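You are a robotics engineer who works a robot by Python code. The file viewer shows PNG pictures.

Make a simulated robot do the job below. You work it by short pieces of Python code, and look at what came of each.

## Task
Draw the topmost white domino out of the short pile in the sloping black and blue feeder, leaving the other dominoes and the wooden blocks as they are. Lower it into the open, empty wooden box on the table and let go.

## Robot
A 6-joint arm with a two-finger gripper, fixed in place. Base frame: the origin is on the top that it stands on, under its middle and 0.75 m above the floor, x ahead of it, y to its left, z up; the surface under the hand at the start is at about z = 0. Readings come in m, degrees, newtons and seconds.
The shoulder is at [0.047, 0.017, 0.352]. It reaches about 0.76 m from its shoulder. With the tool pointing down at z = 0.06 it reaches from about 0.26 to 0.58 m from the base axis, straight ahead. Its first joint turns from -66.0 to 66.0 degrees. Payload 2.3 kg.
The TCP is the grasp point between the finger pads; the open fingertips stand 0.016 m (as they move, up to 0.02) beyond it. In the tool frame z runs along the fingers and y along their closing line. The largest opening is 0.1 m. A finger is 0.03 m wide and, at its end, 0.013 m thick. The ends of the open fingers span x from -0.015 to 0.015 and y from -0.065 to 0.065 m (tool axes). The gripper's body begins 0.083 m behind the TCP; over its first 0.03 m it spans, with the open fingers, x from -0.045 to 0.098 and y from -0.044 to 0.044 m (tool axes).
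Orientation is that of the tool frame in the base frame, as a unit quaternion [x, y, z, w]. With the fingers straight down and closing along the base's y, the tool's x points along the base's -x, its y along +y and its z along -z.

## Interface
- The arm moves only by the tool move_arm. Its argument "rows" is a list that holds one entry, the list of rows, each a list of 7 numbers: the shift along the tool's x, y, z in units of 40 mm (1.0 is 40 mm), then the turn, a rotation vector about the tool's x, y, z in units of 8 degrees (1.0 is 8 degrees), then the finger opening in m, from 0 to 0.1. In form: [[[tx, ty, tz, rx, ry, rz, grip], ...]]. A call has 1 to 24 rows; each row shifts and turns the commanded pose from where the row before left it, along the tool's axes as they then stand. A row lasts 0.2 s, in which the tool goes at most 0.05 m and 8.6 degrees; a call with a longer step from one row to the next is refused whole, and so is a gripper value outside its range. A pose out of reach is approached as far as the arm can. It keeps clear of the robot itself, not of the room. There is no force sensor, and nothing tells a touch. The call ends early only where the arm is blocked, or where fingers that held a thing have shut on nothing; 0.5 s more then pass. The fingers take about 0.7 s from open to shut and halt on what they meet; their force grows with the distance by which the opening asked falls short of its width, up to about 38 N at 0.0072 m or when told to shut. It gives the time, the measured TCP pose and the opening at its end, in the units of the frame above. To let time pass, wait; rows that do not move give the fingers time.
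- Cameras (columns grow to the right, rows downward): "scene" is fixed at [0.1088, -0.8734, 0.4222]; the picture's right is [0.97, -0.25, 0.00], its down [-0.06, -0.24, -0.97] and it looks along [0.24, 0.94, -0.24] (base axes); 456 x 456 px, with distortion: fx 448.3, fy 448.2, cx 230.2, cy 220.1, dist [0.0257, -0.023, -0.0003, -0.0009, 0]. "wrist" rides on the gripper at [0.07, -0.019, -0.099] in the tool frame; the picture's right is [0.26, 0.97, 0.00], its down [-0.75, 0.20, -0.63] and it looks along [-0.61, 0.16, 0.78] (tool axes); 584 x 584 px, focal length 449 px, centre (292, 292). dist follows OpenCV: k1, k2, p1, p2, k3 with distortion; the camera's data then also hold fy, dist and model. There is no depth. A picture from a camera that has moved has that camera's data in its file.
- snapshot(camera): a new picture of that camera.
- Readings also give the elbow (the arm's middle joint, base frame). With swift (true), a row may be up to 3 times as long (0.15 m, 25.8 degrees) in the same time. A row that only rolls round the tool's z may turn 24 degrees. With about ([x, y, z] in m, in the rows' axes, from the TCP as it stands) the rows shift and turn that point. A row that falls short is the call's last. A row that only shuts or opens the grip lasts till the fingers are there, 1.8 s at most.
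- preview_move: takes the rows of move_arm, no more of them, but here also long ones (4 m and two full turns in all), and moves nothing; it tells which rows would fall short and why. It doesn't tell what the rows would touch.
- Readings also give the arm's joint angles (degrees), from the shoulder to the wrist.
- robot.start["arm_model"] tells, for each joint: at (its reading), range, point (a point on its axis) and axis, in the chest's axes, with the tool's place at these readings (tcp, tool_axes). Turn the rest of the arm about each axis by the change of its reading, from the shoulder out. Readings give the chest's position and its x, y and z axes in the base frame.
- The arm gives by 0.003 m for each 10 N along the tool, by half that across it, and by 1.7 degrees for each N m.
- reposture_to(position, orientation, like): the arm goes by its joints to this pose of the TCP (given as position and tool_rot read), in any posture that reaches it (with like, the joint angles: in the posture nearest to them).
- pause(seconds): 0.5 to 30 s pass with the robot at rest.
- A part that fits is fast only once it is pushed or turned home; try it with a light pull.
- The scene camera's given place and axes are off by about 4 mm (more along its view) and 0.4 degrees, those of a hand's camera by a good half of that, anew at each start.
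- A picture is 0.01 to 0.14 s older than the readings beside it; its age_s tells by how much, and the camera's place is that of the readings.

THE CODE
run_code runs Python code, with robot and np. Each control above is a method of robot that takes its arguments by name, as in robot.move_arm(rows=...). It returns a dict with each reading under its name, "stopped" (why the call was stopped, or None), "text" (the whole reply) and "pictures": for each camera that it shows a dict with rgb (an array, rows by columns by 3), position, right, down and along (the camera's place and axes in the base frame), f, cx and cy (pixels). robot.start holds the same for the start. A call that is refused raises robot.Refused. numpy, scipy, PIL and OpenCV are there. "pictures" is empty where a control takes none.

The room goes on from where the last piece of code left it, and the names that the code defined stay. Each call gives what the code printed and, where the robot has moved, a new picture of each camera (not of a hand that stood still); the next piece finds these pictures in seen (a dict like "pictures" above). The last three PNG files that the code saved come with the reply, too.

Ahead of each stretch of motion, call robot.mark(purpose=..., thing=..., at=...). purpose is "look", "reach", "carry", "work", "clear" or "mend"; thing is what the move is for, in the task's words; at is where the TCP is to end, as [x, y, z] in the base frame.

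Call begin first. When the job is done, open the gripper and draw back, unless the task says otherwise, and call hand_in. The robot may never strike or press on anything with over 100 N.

Request:
begin()

```text
The code runs in /workdir/runs/start0.
time: 0.0
position: [0.3538, 0.1295, 0.4169]
tool_rot: [0.0, 1.0, 0.001, 0.0]
gripper_width: 0.0998
joint angles: [-20.1, 11.0, 0.0, 87.0, 0.1, 81.9, 20.0]
elbow: [0.123, 0.0484, 0.6387]
chest position: [0.0005, 0.0001, 0.3525]
chest axes: [[1.0, 0.0002, 0.0], [-0.0002, 1.0, 0.0], [0.0, 0.0, 1.0]]
at 0 s; pictures: scene, wrist
```

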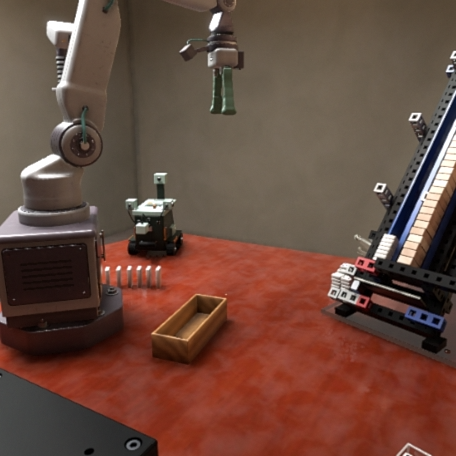

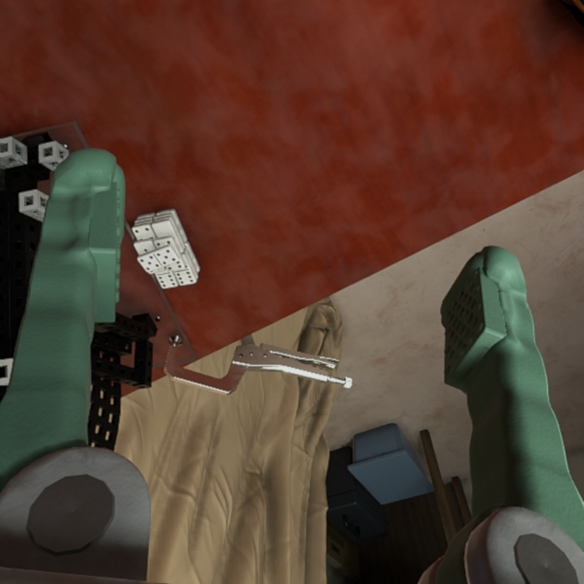

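```python
from PIL import Image
import cv2
print({k:v for k,v in robot.start.items() if k not in('pictures',)})
for c,p in robot.start['pictures'].items():
    print(c,{k:v for k,v in p.items() if k!='rgb'})
s=robot.start['pictures']['scene']['rgb']
Image.fromarray(s[130:380,300:456]).resize((156*5,250*5),Image.BICUBIC).save('a.png')
Image.fromarray(s).resize((1140,1140),Image.BICUBIC).save('b.png')
Image.fromarray(robot.start['pictures']['wrist']['rgb']).resize((1168,1168),Image.BICUBIC).save('c.png')
```

```text
{'stopped': None, 'text': 'time: 0.0\nposition: [0.3538, 0.1295, 0.4169]\ntool_rot: [0.0, 1.0, 0.001, 0.0]\ngripper_width: 0.0998\njoint angles: [-20.1, 11.0, 0.0, 87.0, 0.1, 81.9, 20.0]\nelbow: [0.123, 0.0484, 0.6387]\nchest position: [0.0005, 0.0001, 0.3525]\nchest axes: [[1.0, 0.0002, 0.0], [-0.0002, 1.0, 0.0], [0.0, 0.0, 1.0]]', 'time': 0.0, 'position': [0.3538, 0.1295, 0.4169], 'tool_rot': [0.0, 1.0, 0.001, 0.0], 'gripper_width': 0.0998, 'joint angles': [-20.1, 11.0, 0.0, 87.0, 0.1, 81.9, 20.0], 'elbow': [0.123, 0.0484, 0.6387], 'chest position': [0.0005, 0.0001, 0.3525], 'chest axes': [[1.0, 0.0002, 0.0], [-0.0002, 1.0, 0.0], [0.0, 0.0, 1.0]], 'arm_model': {'at': [-20.06, 11.02, 0.0, 87.04, 0.08, 81.91, 20.04], 'range': [[-64.0, 64.0], [-84.0, 118.0], [0.0, 0.0], [2.0, 147.0], [-164.0, 164.0], [-115.0, 115.0], [-172.0, 172.0]], 'point': [[0.0, 0.0, -0.112], [0.047, 0.0172, 0.0], [0.063, 0.023, 0.0875], [0.1243, 0.0454, 0.2866], [0.2001, 0.0731, 0.3015], [0.3538, 0.1292, 0.2783], [0.3538, 0.1293, 0.2153]], 'axis': [[0.0, 0.0, -1.0], [-0.343, 0.9393, 0.0], [0.0, 0.0, 0.0], [-0.343, 0.9393, 0.0], [0.9301, 0.3396, -0.1401], [-0.3428, 0.9394, 0.0014], [0.0001, 0.0016, -1.0]], 'slides': [False, False, False, False, False, False, False], 'tcp': [0.3538, 0.1295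, 0.0653], 'tool_axes': [[-1.0, -0.0001, -0.0001], [-0.0001, 1.0, 0.0016], [0.0001, 0.0016, -1.0]]}}
scene {'position': array([ 0.1088, -0.8734,  0.4222]), 'right': array([ 0.9691, -0.2468,  0.    ]), 'down': array([-0.0603, -0.2368, -0.9697]), 'along': array([ 0.2393,  0.9397, -0.2443]), 'f': 448.3, 'cx': 230.2, 'cy': 220.1, 'fy': 448.2, 'dist': array([ 0.0257, -0.023 , -0.0003, -0.0009,  0.    ]), 'model': 'radial', 'age_s': 0.027}
wrist {'position': array([0.2831, 0.1111, 0.5169]), 'right': array([-0.2579,  0.9662,  0.    ]), 'down': array([0.7501, 0.2002, 0.6303]), 'along': array([ 0.6089,  0.1625, -0.7764]), 'f': 448.7, 'cx': 292.0, 'cy': 292.0, 'age_s': 0.043}
at 0 s; pictures: a.png, b.png, c.png
```

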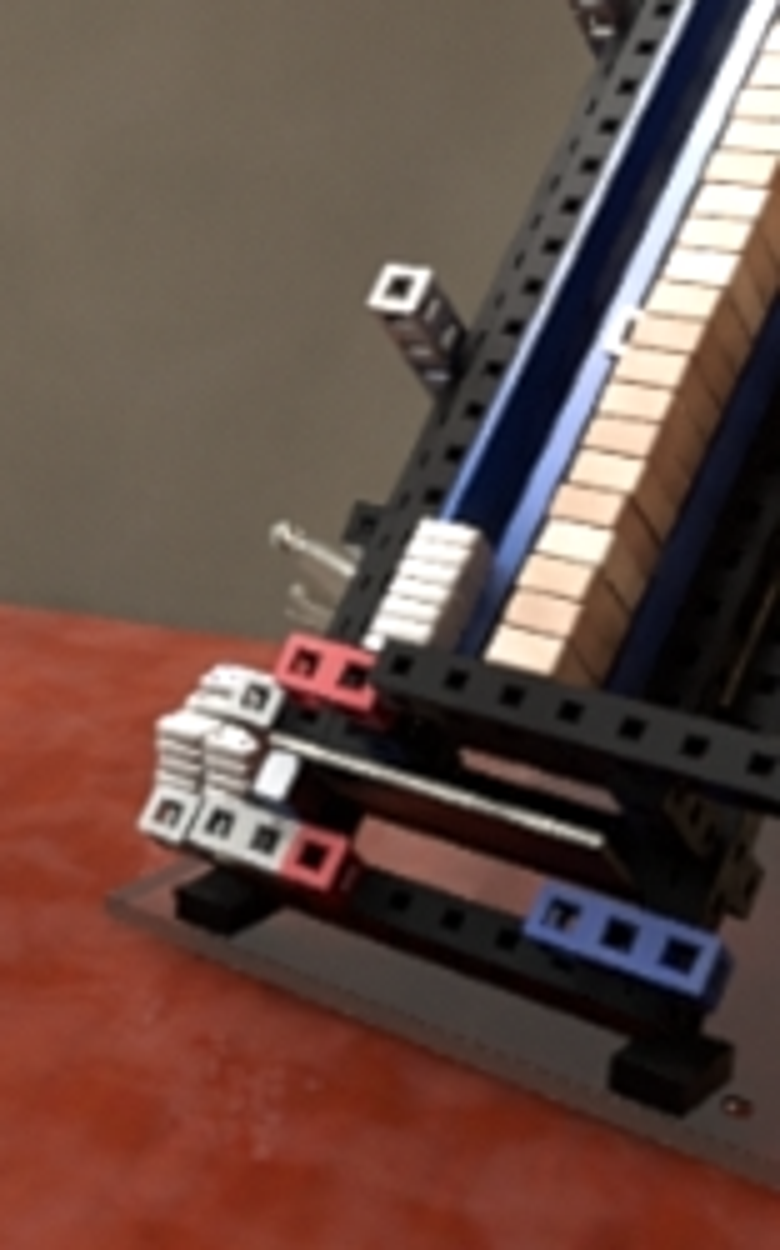

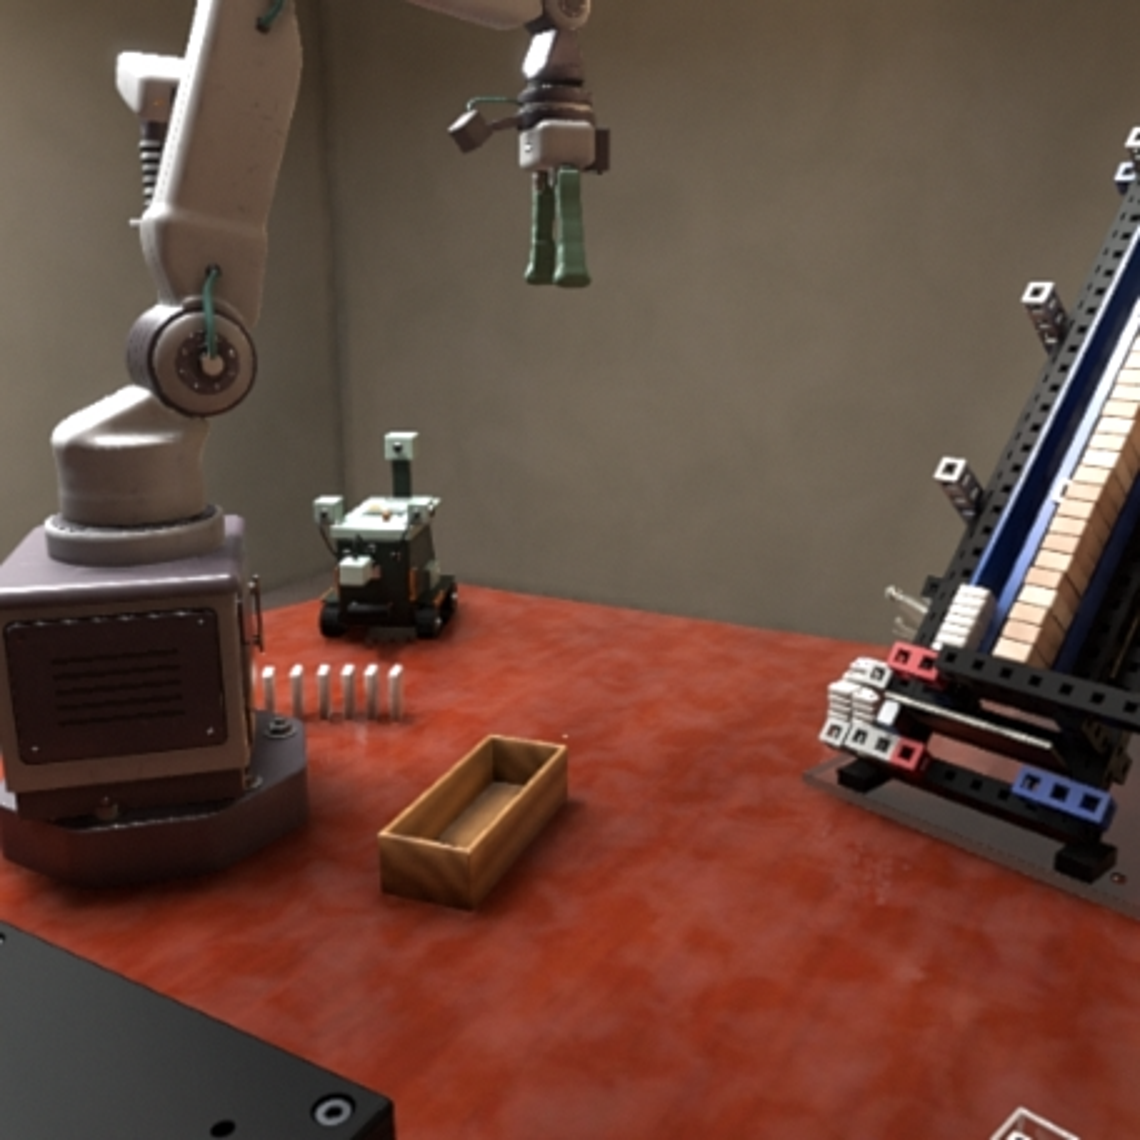

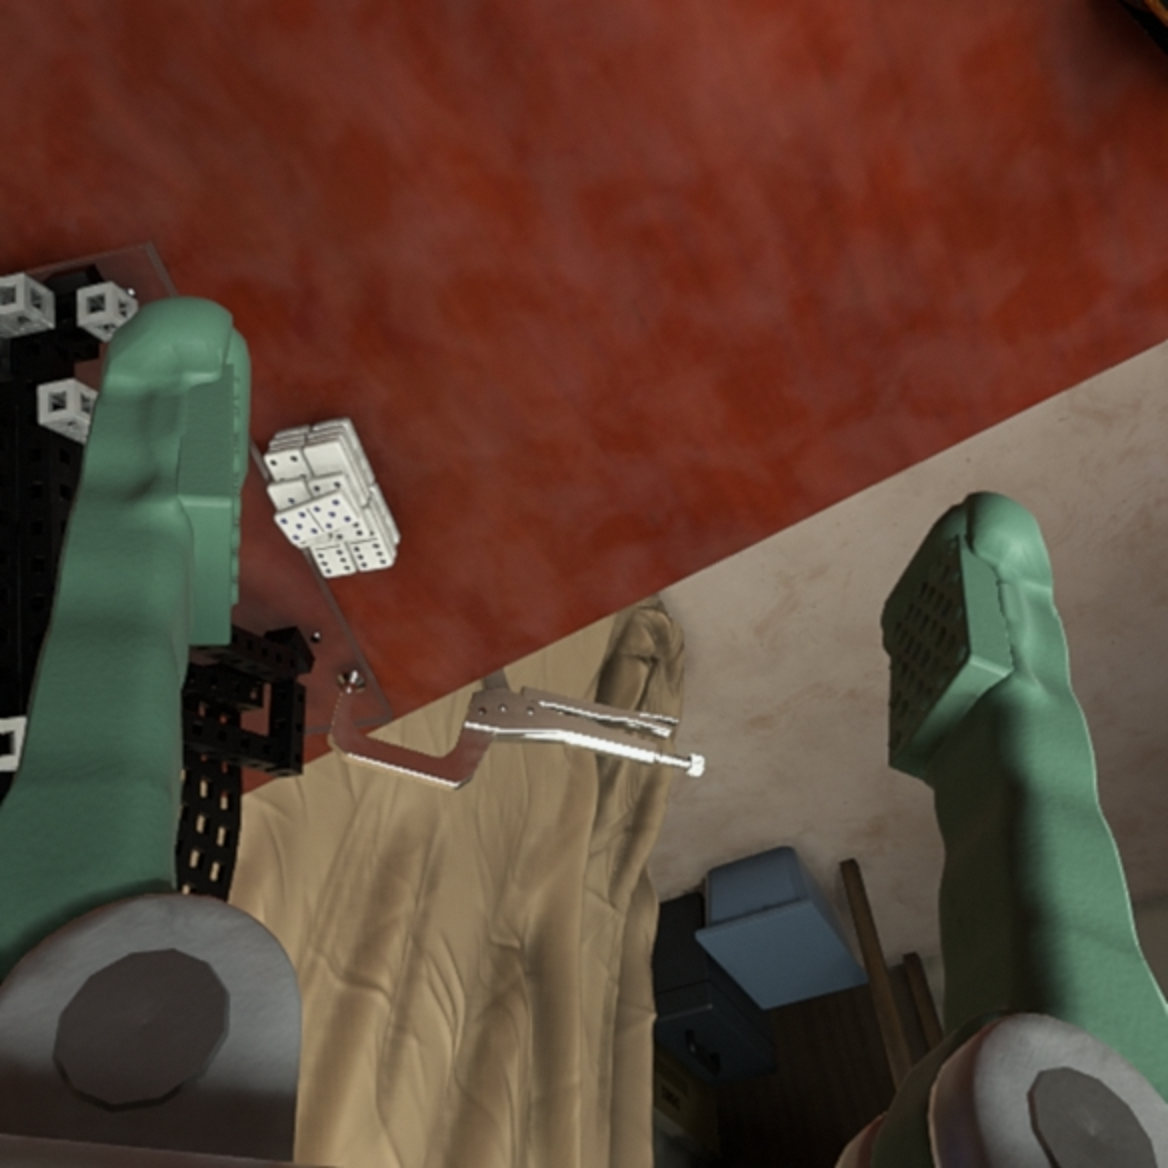

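```python
from scipy.spatial.transform import Rotation as R
np.set_printoptions(precision=4,suppress=True)
def ray(p,u,v):
    if 'dist' in p:
        K=np.array([[p['f'],0,p['cx']],[0,p['fy'],p['cy']],[0,0,1]])
        x,y=cv2.undistortPoints(np.array([[[u,v]]],float),K,np.array(p['dist'],float))[0,0]
    else:
        x,y=(u-p['cx'])/p['f'],(v-p['cy'])/p['f']
    d=x*np.array(p['right'])+y*np.array(p['down'])+np.array(p['along'])
    return np.array(p['position']),d/np.linalg.norm(d)
def onz(p,u,v,z=0):
    o,d=ray(p,u,v); return o+d*(z-o[2])/d[2]
def proj(p,X):
    X=np.atleast_2d(X)-p['position']
    x=X@p['right'];y=X@p['down'];z=X@p['along']
    x=x/z;y=y/z
    if 'dist' in p:
        k1,k2,p1,p2,k3=p['dist'];r=x*x+y*y
        g=1+k1*r+k2*r*r+k3*r**3
        x,y=x*g+2*p1*x*y+p2*(r+2*x*x),y*g+p1*(r+2*y*y)+2*p2*x*y
    return np.c_[p['f']*x+p['cx'],p.get('fy',p['f'])*y+p['cy']]
def tri(*rs):
    A=np.zeros((3,3));b=np.zeros(3)
    for o,d in rs:
        M=np.eye(3)-np.outer(d,d);A+=M;b+=M@o
    X=np.linalg.solve(A,b)
    return X,[round(float(np.linalg.norm(np.cross(X-o,d))),4) for o,d in rs]
S0=robot.start['pictures']['scene'];W0=robot.start['pictures']['wrist']
print('plate corner',tri(ray(S0,321,310),ray(W0,75.5,121.5)), onz(S0,321,311),onz(W0,75.5,121.5))
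print('plate far corner',onz(W0,196,360))
print('plate edge', onz(S0,456,366), onz(W0,0,140))
for n,(u,v) in dict(a=(381,892),b=(472,909),c=(567,800)).items(): print(n,onz(S0,u/2.5-.5,v/2.5-.5))
for z in (0.04,0.05,0.06):
  print(z,[onz(S0,u/2.5-.5,v/2.5-.5,z) for u,v in [(379,833),(470,852),(567,745),(492,735)]])
print('feet',onz(S0,300+222/5,130+932/5,0.005),onz(S0,300+680/5,130+1115/5,0.005))
for z in (0.1,0.13,0.16,0.19): print(z,onz(S0,390,236,z))
def crop(p,x0,y0,x1,y1,k,fn,gam=1.0):
    im=p['rgb'][y0:y1,x0:x1].astype(float)/255
    im=(im**gam*255).astype(np.uint8)
    Image.fromarray(im).resize(((x1-x0)*k,(y1-y0)*k),Image.BICUBIC).save(fn)
crop(S0,350,210,430,290,12,'a.png',0.7)
crop(S0,300,30,456,380,4,'b.png',0.6)
crop(W0,0,100,220,460,4,'c.png',0.6)
```

```text
plate corner (array([ 0.5077, -0.079 ,  0.0085]), [0.0003, 0.0003]) [ 0.5142 -0.0669  0.    ] [ 0.5112 -0.0821  0.    ]
plate far corner [0.8735 0.1006 0.    ]
plate edge [ 0.6423 -0.3145  0.    ] [ 0.556  -0.1678  0.    ]
a [ 0.1499 -0.1588  0.    ]
b [ 0.208  -0.1959  0.    ]
c [ 0.3089 -0.0556  0.    ]
0.04 [array([ 0.1509, -0.149 ,  0.04  ]), array([ 0.2082, -0.1909,  0.04  ]), array([ 0.3135, -0.0369,  0.04  ]), array([ 0.257 , -0.0012,  0.04  ])]
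0.05 [array([ 0.1498, -0.1679,  0.05  ]), array([ 0.2056, -0.2088,  0.05  ]), array([ 0.3082, -0.0588,  0.05  ]), array([ 0.2531, -0.024 ,  0.05  ])]
0.06 [array([ 0.1487, -0.1869,  0.06  ]), array([ 0.203 , -0.2266,  0.06  ]), array([ 0.3028, -0.0807,  0.06  ]), array([ 0.2492, -0.0469,  0.06  ])]
feet [ 0.545  -0.1113  0.005 ] [ 0.6314 -0.2782  0.005 ]
0.1 [0.7817 0.1019 0.1   ]
0.13 [0.719  0.0111 0.13  ]
0.16 [ 0.6564 -0.0797  0.16  ]
0.19 [ 0.5937 -0.1705  0.19  ]
at 0 s; pictures: a.png, b.png, c.png
```

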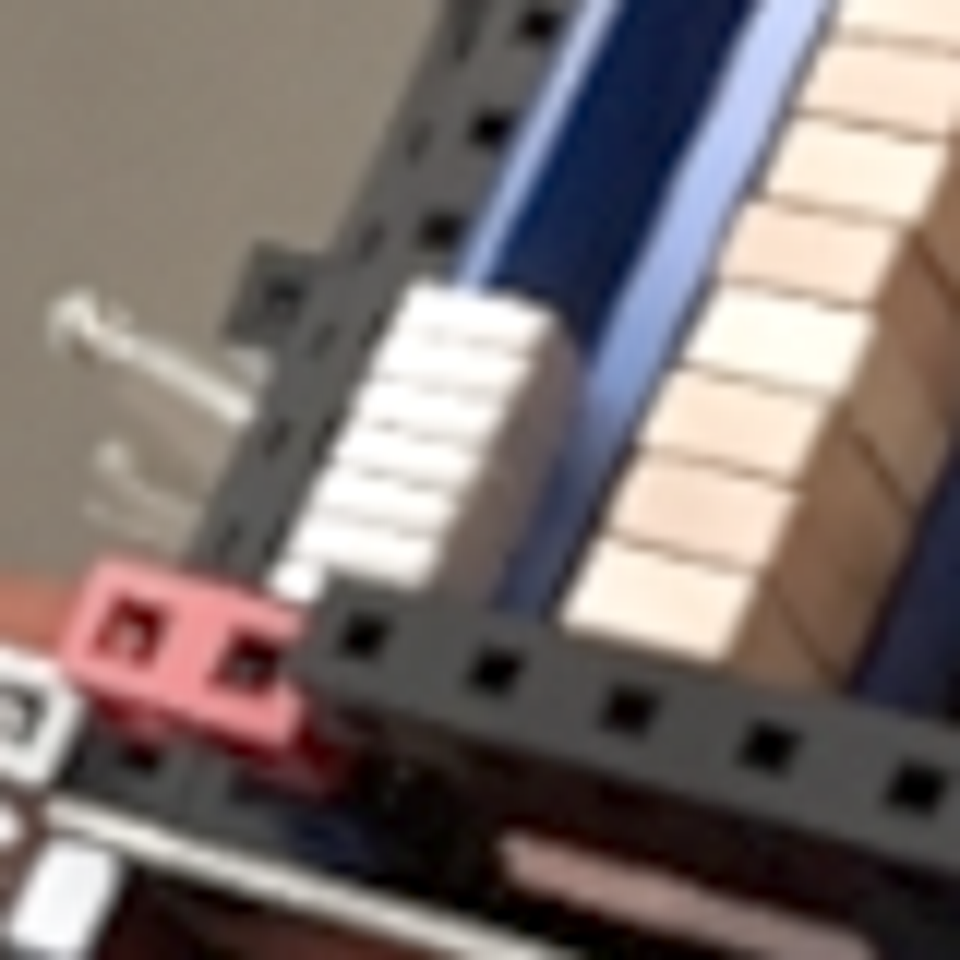

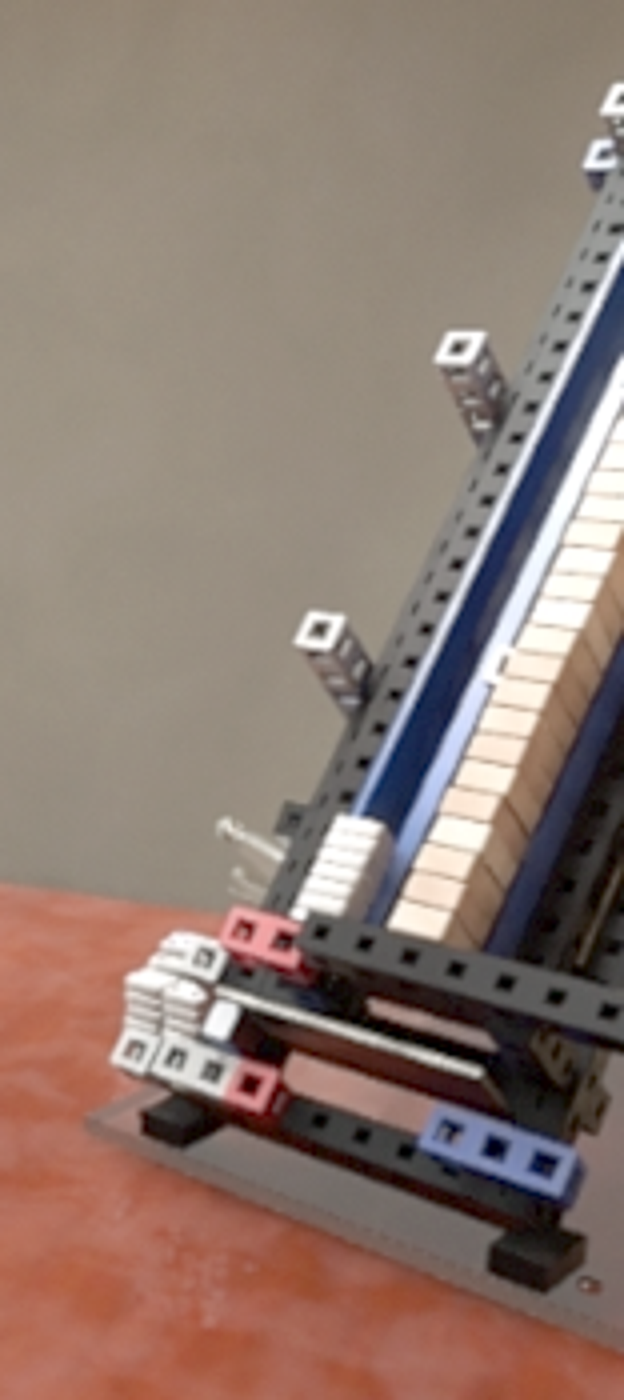

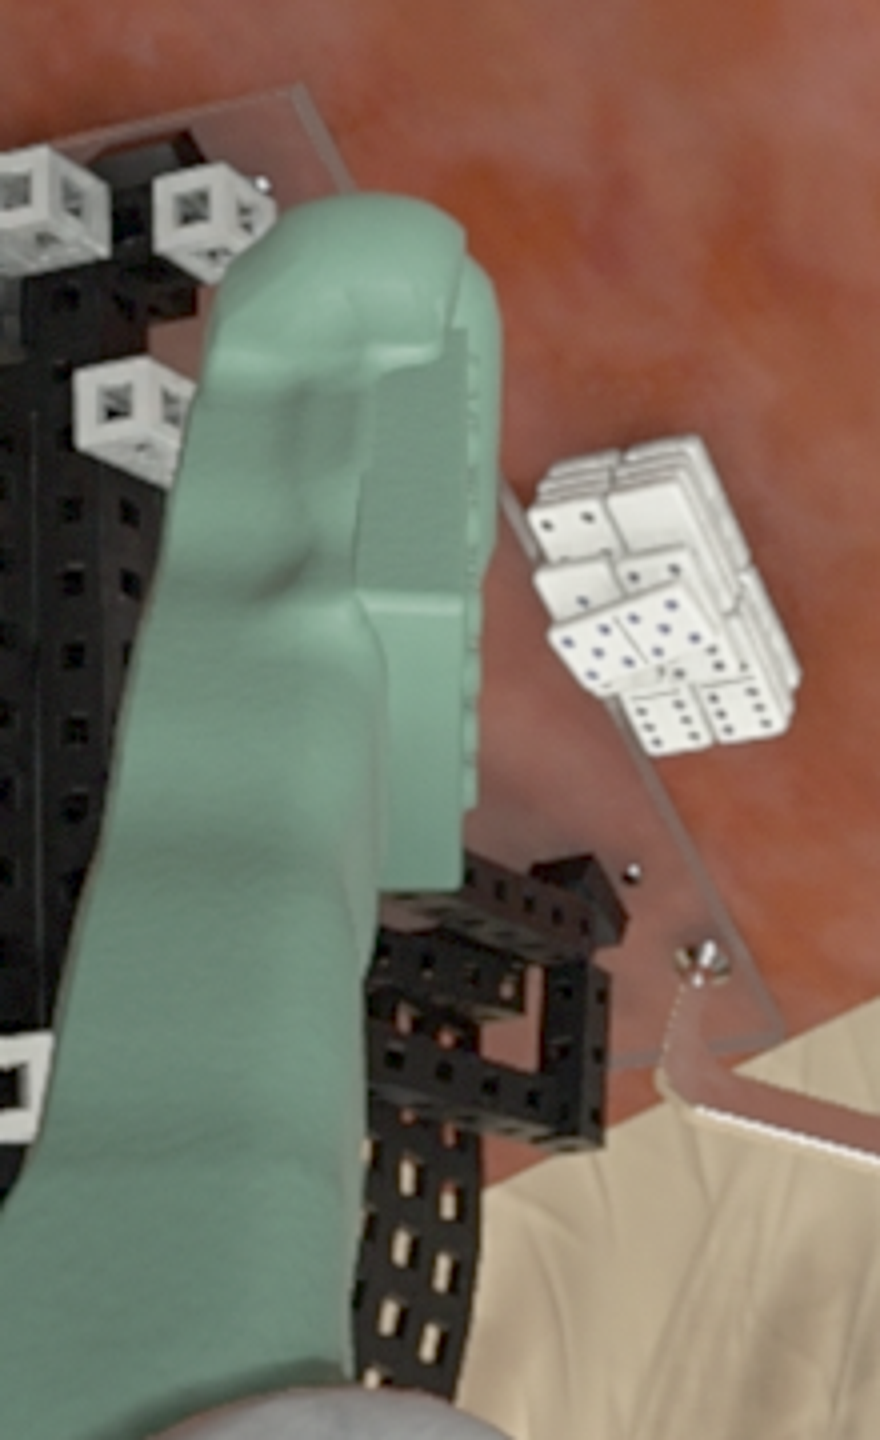

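```python
yaw=np.radians(27.1)
a=np.array([np.cos(yaw),np.sin(yaw),0]);l=np.array([-np.sin(yaw),np.cos(yaw),0]);Z=np.array([0,0,1.])
def slope(p,p1,p2):
    nn=np.cross(ray(p,*p1)[1],ray(p,*p2)[1])
    return np.degrees(np.arctan2(-nn@a,nn@Z))%180
f=lambda u,v:(300+u/4-.5,30+v/4-.5)
print(slope(S0,f(355,812),f(622,252)), slope(S0,f(390,925),f(622,420)))
g=lambda u,v:(u/4-.5,100+v/4-.5)
# white blocks
print(tri(ray(S0,*f(135,1052)),ray(W0,*g(192,207))))
print(tri(ray(S0,*f(176,1058)),ray(W0,*g(12,190))))
print(tri(ray(S0,*f(205,957)),ray(W0,*g(115,402))))
print(tri(ray(S0,*f(320,630)),ray(W0,*g(10,1087))))
F=np.array([a,l,Z])
for z in (0.17,0.18,0.19,0.2):
    P=onz(S0,350+480/12-.5,210+312/12-.5,z);print(P,F@P)
for A,B in [((135,1052),(192,207)),((176,1058),(12,190)),((205,957),(115,402)),((320,630),(10,1087))]:
    print(F@tri(ray(S0,*f(*A)),ray(W0,*g(*B)))[0])
```

```text
49.90130353859382 50.2992008144673
(array([ 0.5276, -0.0922,  0.052 ]), [0.0008, 0.0008])
(array([ 0.5286, -0.1312,  0.0647]), [0.0003, 0.0003])
(array([ 0.5619, -0.0941,  0.1009]), [0.0001, 0.0001])
(array([ 0.6371, -0.0551,  0.2594]), [0.0014, 0.0014])
[ 0.6366 -0.1065  0.17  ] [ 0.5182 -0.3848  0.17  ]
[ 0.6157 -0.1369  0.18  ] [ 0.4857 -0.4024  0.18  ]
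[ 0.5948 -0.1673  0.19  ] [ 0.4532 -0.4199  0.19  ]
[ 0.5738 -0.1978  0.2   ] [ 0.4207 -0.4375  0.2   ]
[ 0.4276 -0.3225  0.052 ]
[ 0.4108 -0.3576  0.0647]
[ 0.4574 -0.3397  0.1009]
[ 0.542  -0.3393  0.2594]
at 0 s; pictures: none, as the robot has not moved
```

```python
th=np.radians(50)
s_=a*np.cos(th)+Z*np.sin(th); n_=-a*np.sin(th)+Z*np.cos(th)
Rg=R.from_matrix(np.c_[-s_,l,-n_]); print(np.linalg.det(np.c_[-s_,l,-n_]),Rg.as_quat())
cur=dict(p=np.array(robot.start['position']),R=R.from_quat(robot.start['tool_rot']),g=0.1)
def rows_from(poses,p0=None,R0=None):
    p0=cur['p'] if p0 is None else p0;R0=cur['R'] if R0 is None else R0
    rows=[]
    for p,Rr,g in poses:
        t=R0.inv().apply(p-p0)/0.04; r=np.degrees((R0.inv()*Rr).as_rotvec())/8
        rows.append([*map(float,t),*map(float,r),float(g)]);p0,R0=p,Rr
    return rows
def line(p,Rr,g,n,ease=True):
    out=[];rv=(cur['R'].inv()*Rr).as_rotvec()
    w=np.ones(n)
    if ease and n>=4: w[0]=w[-1]=0.5
    for t in np.cumsum(w)/w.sum():
        out.append((cur['p']+(p-cur['p'])*t,cur['R']*R.from_rotvec(rv*t),cur['g']+(g-cur['g'])*t))
    return out
def run(poses):
    r=robot.move_arm(rows=[rows_from(poses)])
    cur.update(p=poses[-1][0],R=poses[-1][1],g=poses[-1][2])
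    print(r['text']);print('stopped',r['stopped'],'err',np.array(r['position'])-cur['p'],np.degrees((cur['R'].inv()*R.from_quat(r['tool_rot'])).as_rotvec()))
    return r
P0=np.array([0.612,-0.142,0.182])
pre=P0+0.12*n_+0.005*s_
ps=line(pre,Rg,0.045,11)
print(pre,np.array(rows_from(ps))[3])
print(robot.preview_move(rows=[rows_from(ps+[(P0-0.005*n_+0.012*s_,Rg,0.04)])])['text'])
```

```text
1.0 [-0.2123  0.8811  0.099   0.4109]
[ 0.533  -0.1824  0.263 ] [-0.2715 -0.8412  0.419  -0.1464 -0.6127 -0.3174  0.0808]
every row is in reach
at 0 s; pictures: scene, wrist
```

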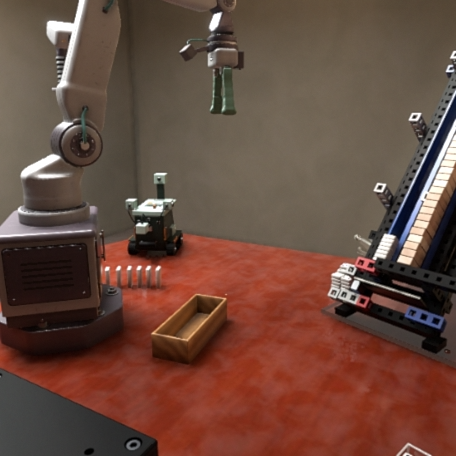

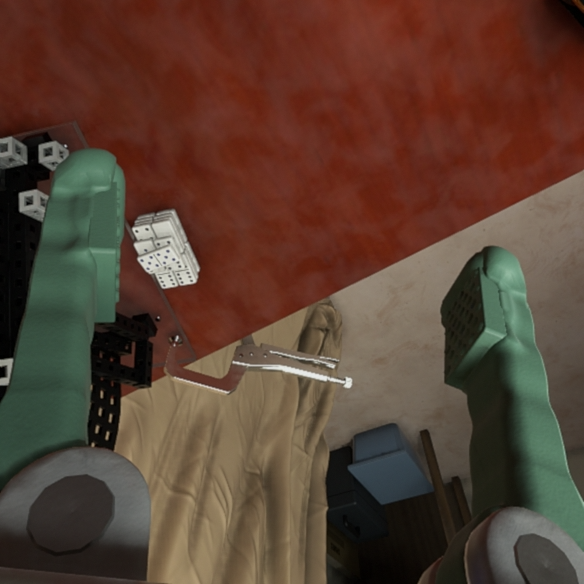

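```python
robot.mark(purpose='reach',thing='topmost white domino',at=[float(x) for x in pre])
r=run(ps)
```

```text
time: 2.8
position: [0.5335, -0.1843, 0.2633]
tool_rot: [-0.212, 0.881, 0.098, 0.411]
gripper_width: 0.0445
joint angles: [33.6, 43.2, 0.0, 90.9, 73.3, 44.1, -116.2]
elbow: [0.2276, -0.1515, 0.5498]
joints allow a turn about the tool's z of: [290.0, -50.0]
chest position: [0.0005, 0.0001, 0.3525]
chest axes: [[1.0, 0.0, 0.0], [0.0, 1.0, 0.0], [0.0, 0.0, 1.0]]
stopped None err [ 0.0005 -0.0019  0.0003] [ 0.1214  0.0024 -0.0169]
at 3 s; pictures: scene, wrist
```

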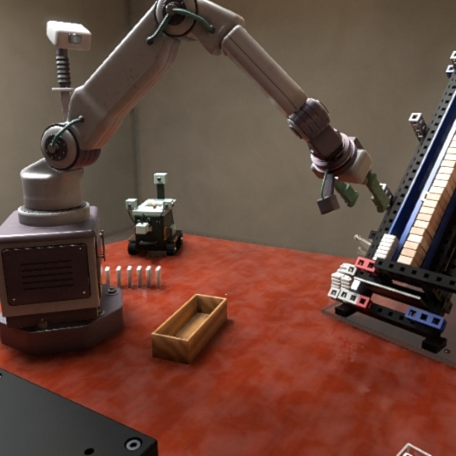

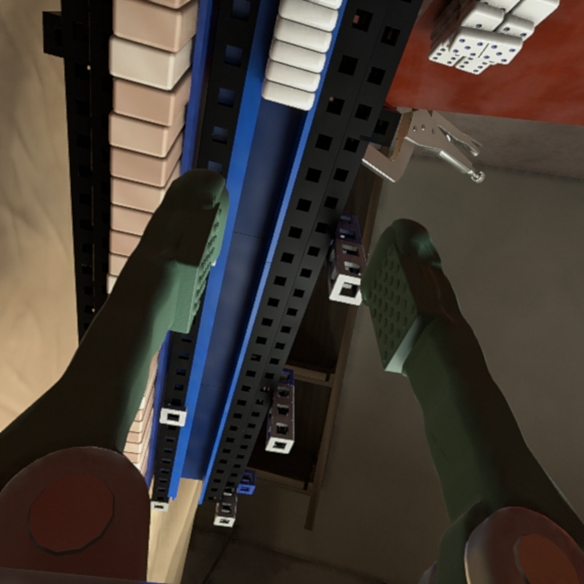

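```python
S1=seen['scene'];W1=seen['wrist'];r1=r
print({k:v for k,v in W1.items() if k!='rgb'})
crop(W1,230,0,370,140,8,'a.png',0.8)
crop(W1,0,0,584,584,2,'b.png',0.55)
crop(S1,300,120,430,280,7,'c.png',0.7)
```

```text
{'position': array([ 0.4327, -0.2541,  0.2734]), 'right': array([-0.5873,  0.7846, -0.1989]), 'down': array([-0.0917,  0.1796,  0.9794]), 'along': array([ 0.8041,  0.5935, -0.0335]), 'f': 448.7, 'cx': 292.0, 'cy': 292.0, 'age_s': 0.021}
at 3 s; pictures: a.png, b.png, c.png
```

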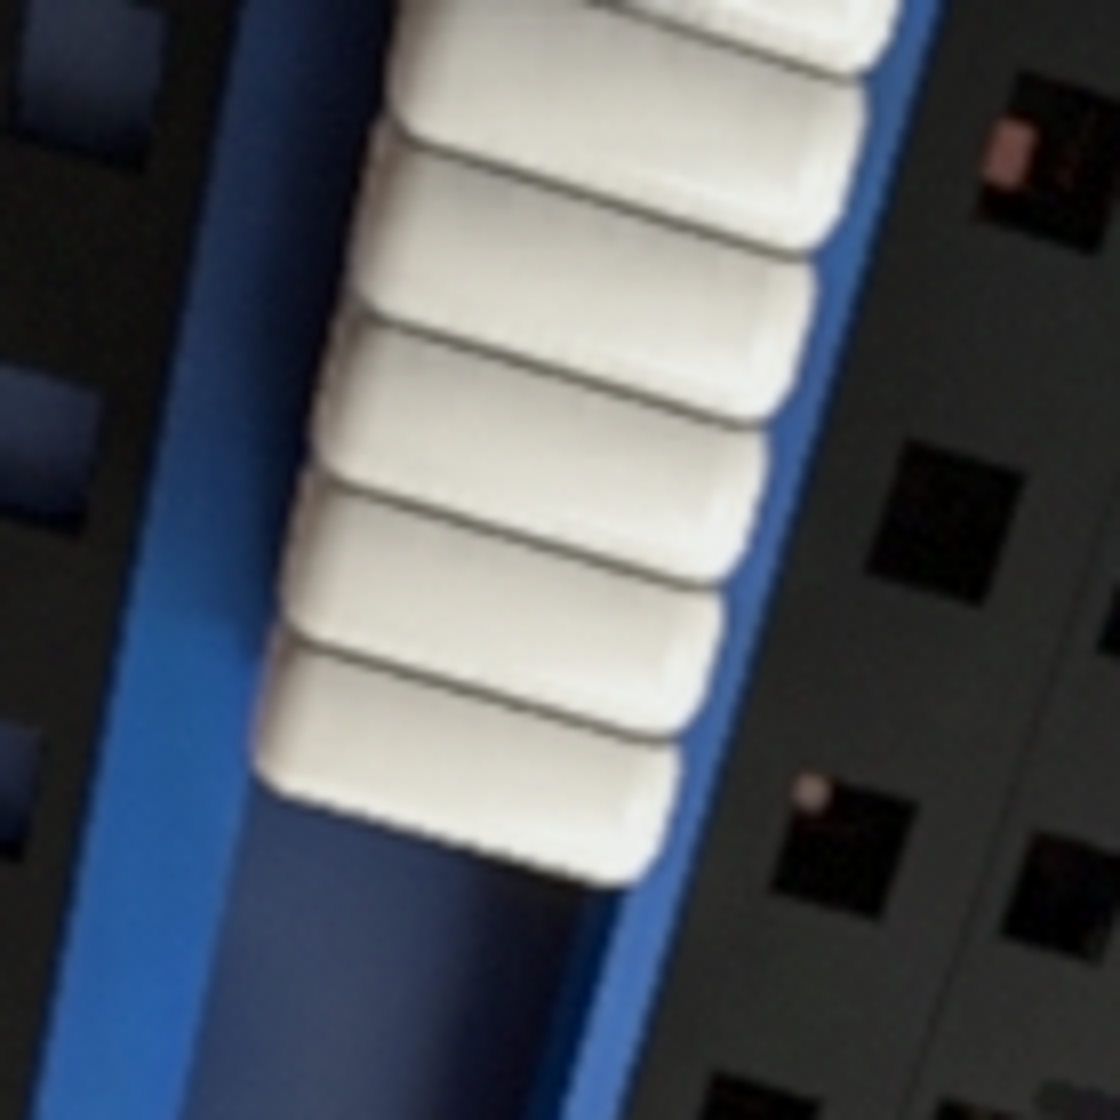

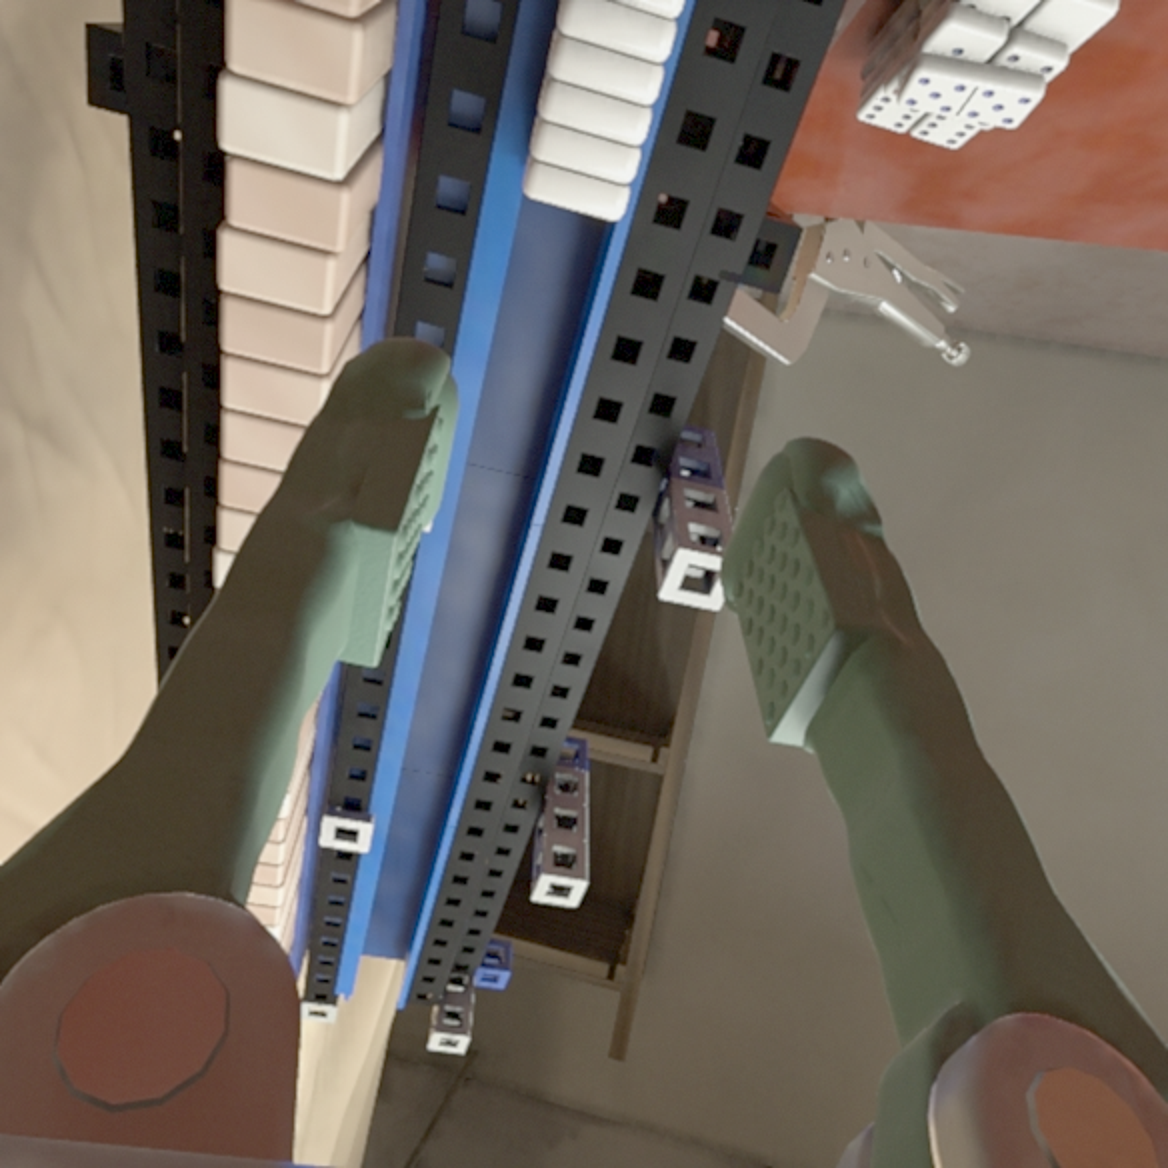

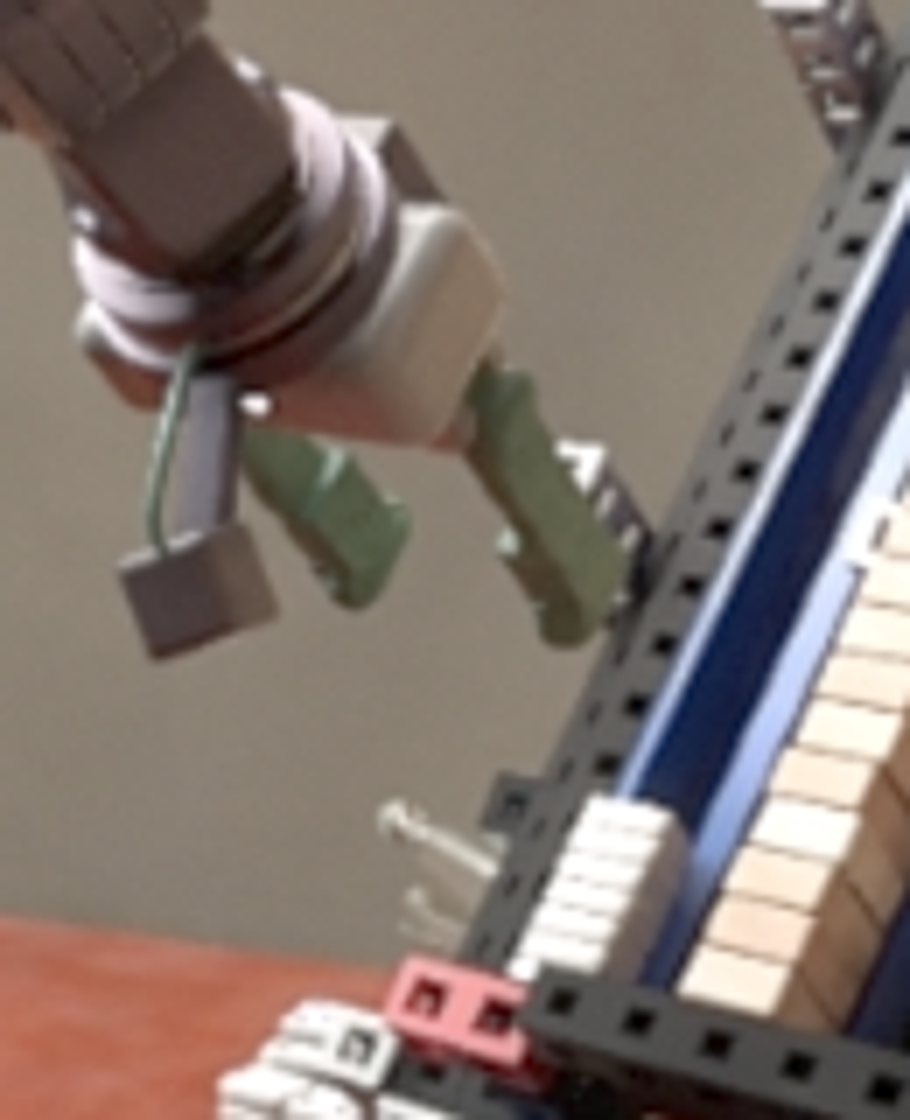

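```python
G=np.array([s_,l,n_])
w=lambda u,v:(230+u/8-.5,v/8-.5)
w2=lambda u,v:(u/2-.5,v/2-.5)
sc=lambda u,v:(350+u/12-.5,210+v/12-.5)
D,e=tri(ray(W1,*w(472,762)),ray(S0,*sc(478,317)));print(D,e)
def show(n,*rs):
    X,e=tri(*rs);print(n,X,G@(X-D),e);return X
show('seam1',ray(W1,*w(485,695)),ray(S0,*sc(462,341)))
show('seam2',ray(W1,*w(525,535)),ray(S0,*sc(440,387)))
show('seam3',ray(W1,*w(568,373)),ray(S0,*sc(418,432)))
show('seam4',ray(W1,*w(610,200)),ray(S0,*sc(393,478)))
show('post',ray(W1,*w2(694,580)),ray(S0,*f(320,630)))
show('post2',ray(W1,*w2(559,890)),ray(S0,*f(461,347)))
show('woodwhite',ray(W1,*w2(280,128)),ray(S0,*sc(782,340)))
show('wood corner',ray(W1,*w2(340,182)),ray(S0,*sc(722,283)))
show('hole',ray(W1,*w2(647,285)),ray(S0,*sc(440,230)))
show('hole',ray(W1,*w2(647,285)),ray(S0,*sc(490,128)))
show('hole',ray(W1,*w2(670,211)),ray(S0,*sc(440,230)))
# vanishing point
def pl(p,A,B):
    nn=np.cross(ray(p,*A)[1],ray(p,*B)[1]);return nn/np.linalg.norm(nn)
N=np.array([pl(W1,w2(725,40),w2(447,921)),pl(W1,w2(781,72),w2(503,850)),pl(W1,w2(483,17),w2(353,803)),pl(W1,w2(162,62),w2(179,620)),pl(S0,f(355,812),f(622,252)),pl(S0,f(390,925),f(622,420))])
for NN in (N,N[:4]):
    v=np.linalg.svd(NN)[2][-1];v*=np.sign(v[2]);print(v,np.degrees(np.arctan2(v[1],v[0])),np.degrees(np.arcsin(v[2])),NN@v)
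for A,B in [((320,648),(640,738)),((350,485),(680,580)),((400,323),(720,420))]:
    d=np.cross(pl(W1,w(*A),w(*B)),Z);print(np.degrees(np.arctan2(d[1],d[0]))%180-90)
def onn(p,u,v,dn=0):
    o,d=ray(p,u,v);return o+d*((D-o)@n_+dn)/(d@n_)
for q in [(255,740),(272,640),(680,770),(660,860),(450,843),(485,695),(525,535),(568,373),(610,200)]: print(q,G@(onn(W1,*w(*q))-D))
```

```text
[ 0.6036 -0.1525  0.1826] [0.002, 0.002]
seam1 [ 0.6    -0.1545  0.18  ] [-0.0046 -0.0001  0.0014] [0.0014, 0.0014]
seam2 [ 0.595  -0.1571  0.1737] [-0.013  -0.0002  0.0017] [0.0013, 0.0013]
seam3 [ 0.5903 -0.1594  0.1675] [-0.0212 -0.0001  0.0018] [0.0012, 0.0012]
seam4 [ 0.5849 -0.1622  0.1615] [-0.0297 -0.0001  0.0026] [0.0008, 0.0008]
post [ 0.634  -0.0635  0.259 ] [ 0.102   0.0654 -0.0027] [0.0033, 0.0033]
post2 [0.7518 0.0045 0.3997] [ 0.2971  0.0722 -0.0164] [0.0035, 0.0035]
woodwhite [ 0.6129 -0.2139  0.1957] [-0.0026 -0.0589  0.0234] [0.0018, 0.0018]
wood corner [ 0.6113 -0.2012  0.201 ] [ 0.0043 -0.0469  0.0235] [0.0019, 0.0019]
hole [ 0.621  -0.1153  0.1863] [ 0.0237  0.0252 -0.0225] [0.0015, 0.0015]
hole [ 0.6213 -0.119   0.1963] [ 0.0305  0.0218 -0.015 ] [0.0108, 0.0108]
hole [ 0.6044 -0.1306  0.1846] [ 0.0084  0.0191 -0.007 ] [0.0103, 0.0103]
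[0.5745 0.2963 0.763 ] 27.285891628594072 49.728014144626776 [-0.0011 -0.0018 -0.0007  0.0015 -0.0003  0.0027]
[0.5784 0.2977 0.7594] 27.23525931549403 49.41536986382898 [ 0.0003 -0.0001 -0.0005  0.0002]
27.57172232807062
27.665500604937705
26.960489121974035
(255, 740) [-0.     -0.0114 -0.    ]
(272, 640) [-0.0053 -0.0116 -0.    ]
(680, 770) [-0.0046  0.0119 -0.    ]
(660, 860) [0.0003 0.0122 0.    ]
(450, 843) [ 0.0025  0.0005 -0.    ]
(485, 695) [-0.0056  0.0004 -0.    ]
(525, 535) [-0.0139  0.0004 -0.    ]
(568, 373) [-0.022   0.0005 -0.    ]
(610, 200) [-0.0301  0.0004 -0.    ]
at 3 s; pictures: none, as the robot has not moved
```

```python
crop(W1,130,150,270,350,6,'a.png',0.5)
crop(W1,340,200,480,400,6,'b.png',0.5)
crop(S0,195,50,255,125,14,'c.png',0.7)
def tool2base(r,X): return np.array(r['position'])+R.from_quat(r['tool_rot']).apply(X)
for y in (-0.02225,0.02225):
  for x in (0.015,0,-0.015):
    print(y,x,[proj(W1,tool2base(r1,[x,y,z]))[0].round(1) for z in (-0.015,0,0.016,0.02)])
```

```text
-0.02225 0.015 [array([200.7, 233.4]), array([210.3, 201.1]), array([218.5, 173.4]), array([220.3, 167.3])]
-0.02225 0 [array([192.2, 285.3]), array([201.9, 250.4]), array([210.4, 220. ]), array([212.3, 213.2])]
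-0.02225 -0.015 [array([185.1, 329.1]), array([194.8, 292.7]), array([203.3, 260.5]), array([205.2, 253.3])]
0.02225 0.015 [array([389.5, 275.2]), array([379.7, 240.7]), array([371.3, 210.8]), array([369.4, 204.2])]
0.02225 0 [array([366.6, 320.5]), array([359.7, 284.4]), array([353.6, 252.5]), array([352.2, 245.4])]
0.02225 -0.015 [array([347.1, 359.2]), array([342.3, 322.1]), array([338. , 289.1]), array([337.1, 281.6])]
at 3 s; pictures: a.png, b.png, c.png
```

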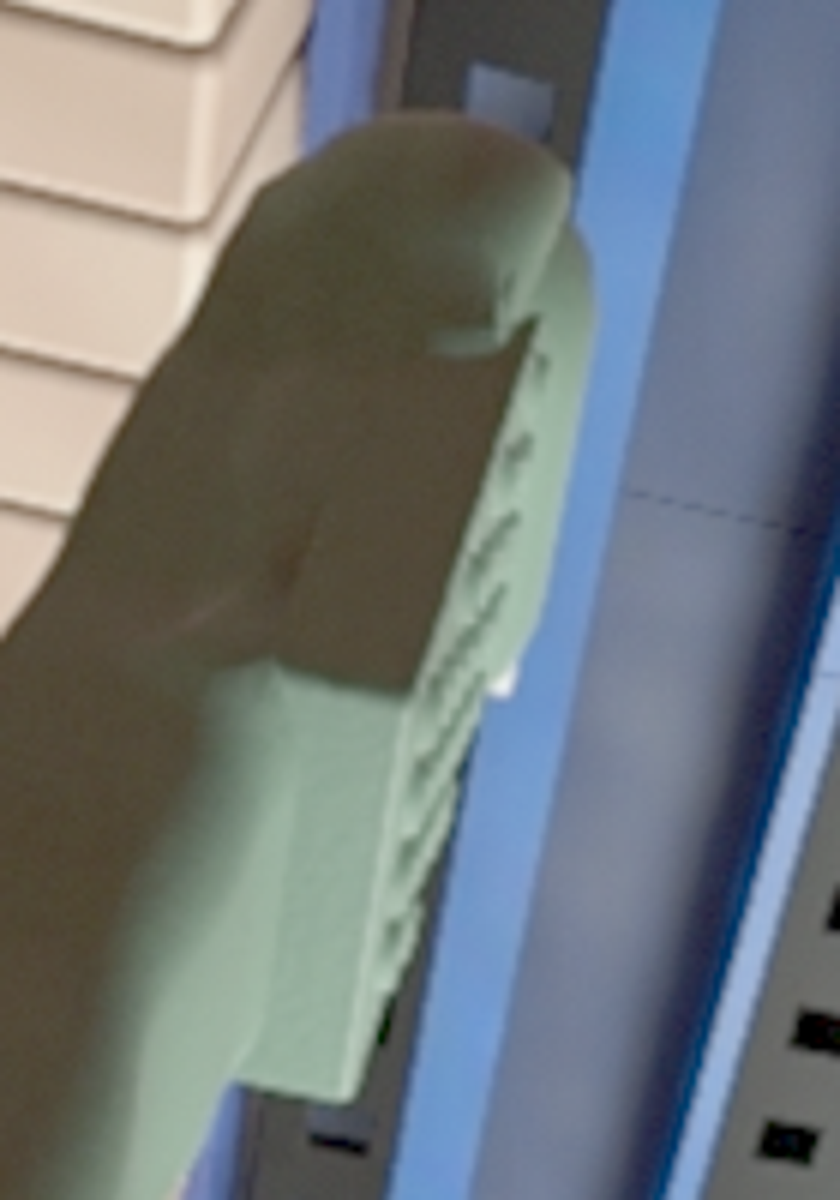

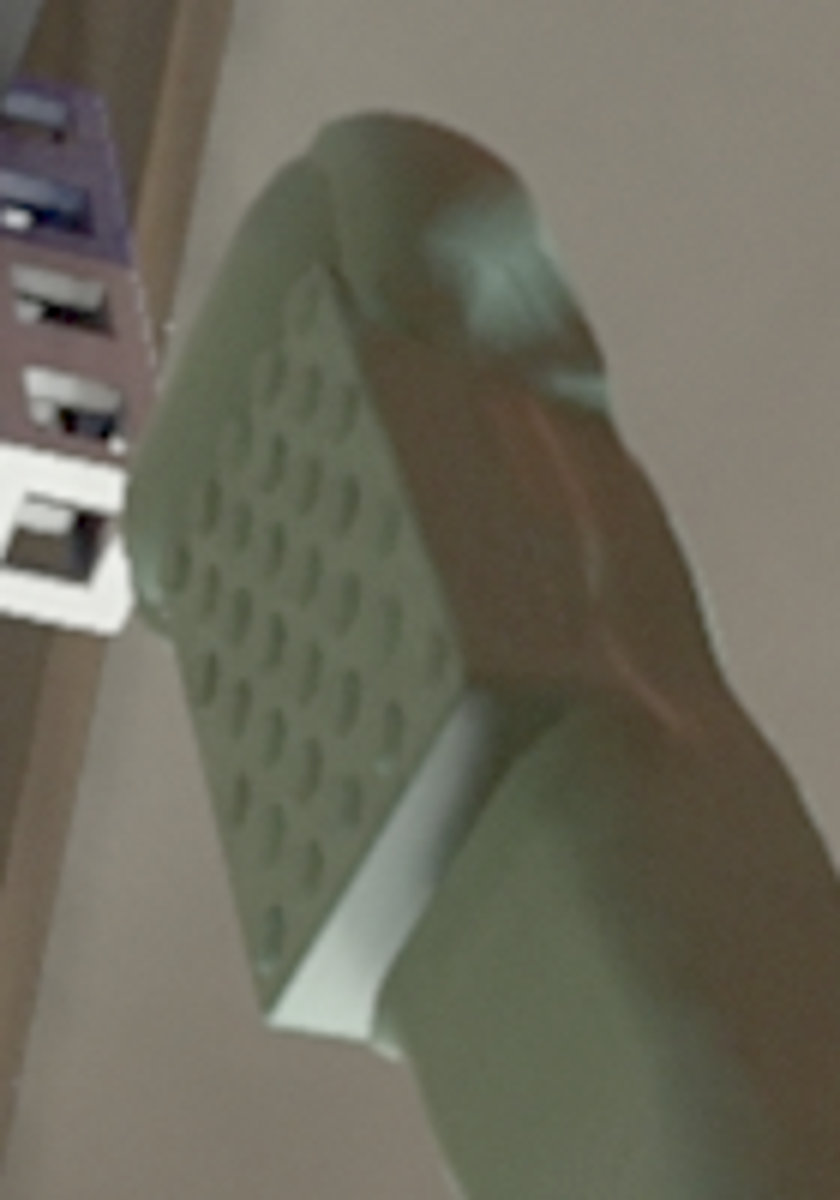

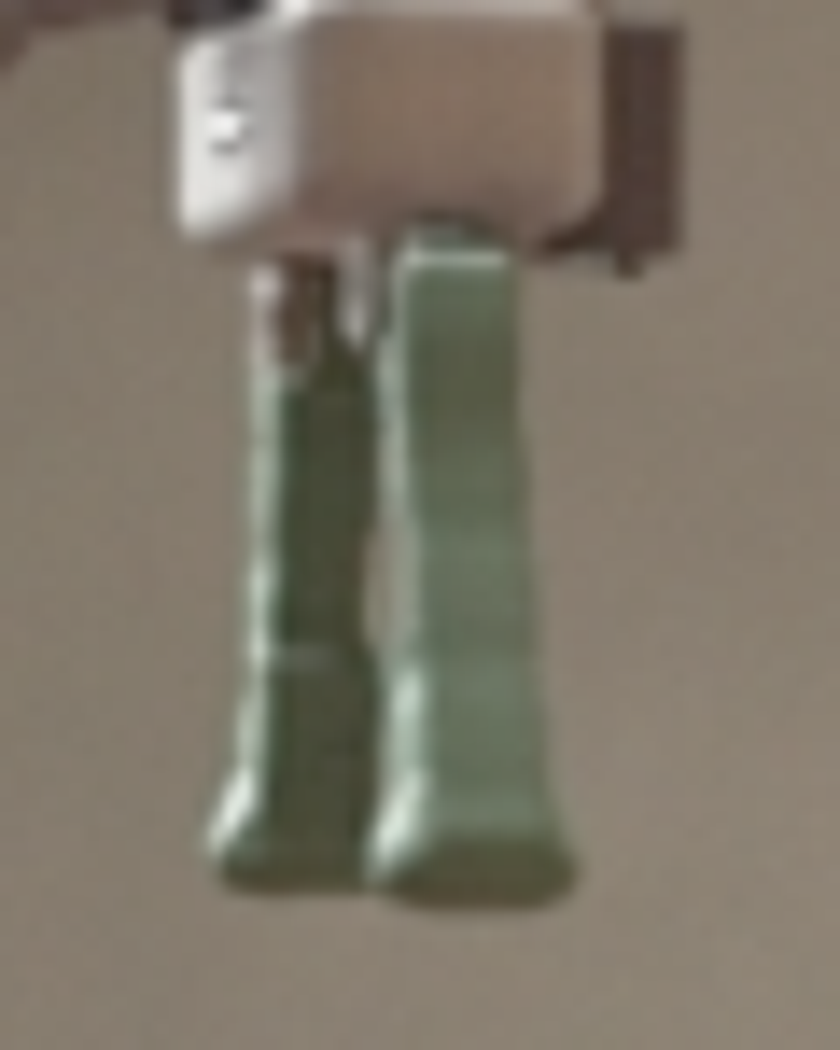

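```python
def intool(p,r):
    Rr=R.from_quat(r['tool_rot']).inv();q=dict(p)
    q['position']=Rr.apply(p['position']-np.array(r['position']))
    for k in('right','down','along'):q[k]=Rr.apply(p[k])
    return q
T1=intool(W1,r1);T0=intool(W0,robot.start)
for T in(T0,T1):print({k:v for k,v in T.items() if k!='rgb'})
La=lambda u,v:(130+u/6-.5,150+v/6-.5);Rb=lambda u,v:(340+u/6-.5,200+v/6-.5)
M=np.array([1,-1,1])
def mir(T,A,B):
    o,d=ray(T,*A);return tri((o*M,d*M),ray(T,*B))
print('nb',mir(T1,La(410,700),Rb(470,690)))
print('fb',mir(T1,La(350,1103),Rb(268,1022)))
print('nf',mir(T1,La(537,317),Rb(322,262)))
print('tip',mir(T1,La(570,180),Rb(312,150)))
crop(W0,20,130,160,340,6,'a.png',0.6)
crop(W0,420,220,560,420,6,'b.png',0.6)
for X in ([0.015,-0.056,0.012],[-0.015,-0.056,0.012],[0,-0.056,0.016],[0.015,0.056,0.012],[0,0.056,0.016]):
    print(X,(proj(S0,tool2base(robot.start,X))[0]+.5-[195,50])*14)
```

```text
{'position': array([ 0.0707, -0.0182, -0.1   ]), 'right': array([0.2579, 0.9662, 0.0019]), 'down': array([-0.7501,  0.2015, -0.6299]), 'along': array([-0.6089,  0.1609,  0.7767]), 'f': 448.7, 'cx': 292.0, 'cy': 292.0, 'age_s': 0.043}
{'position': array([ 0.0704, -0.0164, -0.0996]), 'right': array([ 0.2584,  0.9661, -0.0009]), 'down': array([-0.7504,  0.2001, -0.6299]), 'along': array([-0.6083,  0.1635,  0.7766]), 'f': 448.7, 'cx': 292.0, 'cy': 292.0, 'age_s': 0.021}
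nb (array([ 0.0232,  0.0203, -0.038 ]), [0.0002, 0.0002])
fb (array([ 0.0075,  0.02  , -0.0383]), [0.0, 0.0])
nf (array([ 0.0235,  0.0196, -0.015 ]), [0.0, 0.0])
tip (array([ 0.0256,  0.0195, -0.0094]), [0.0005, 0.0005])
[0.015, -0.056, 0.012] [427.9169 923.6123]
[-0.015, -0.056, 0.012] [619.5383 922.7896]
[0, -0.056, 0.016] [524.0637 950.3396]
[0.015, 0.056, 0.012] [270.2307 910.2257]
[0, 0.056, 0.016] [357.5339 934.3848]
at 3 s; pictures: a.png, b.png
```

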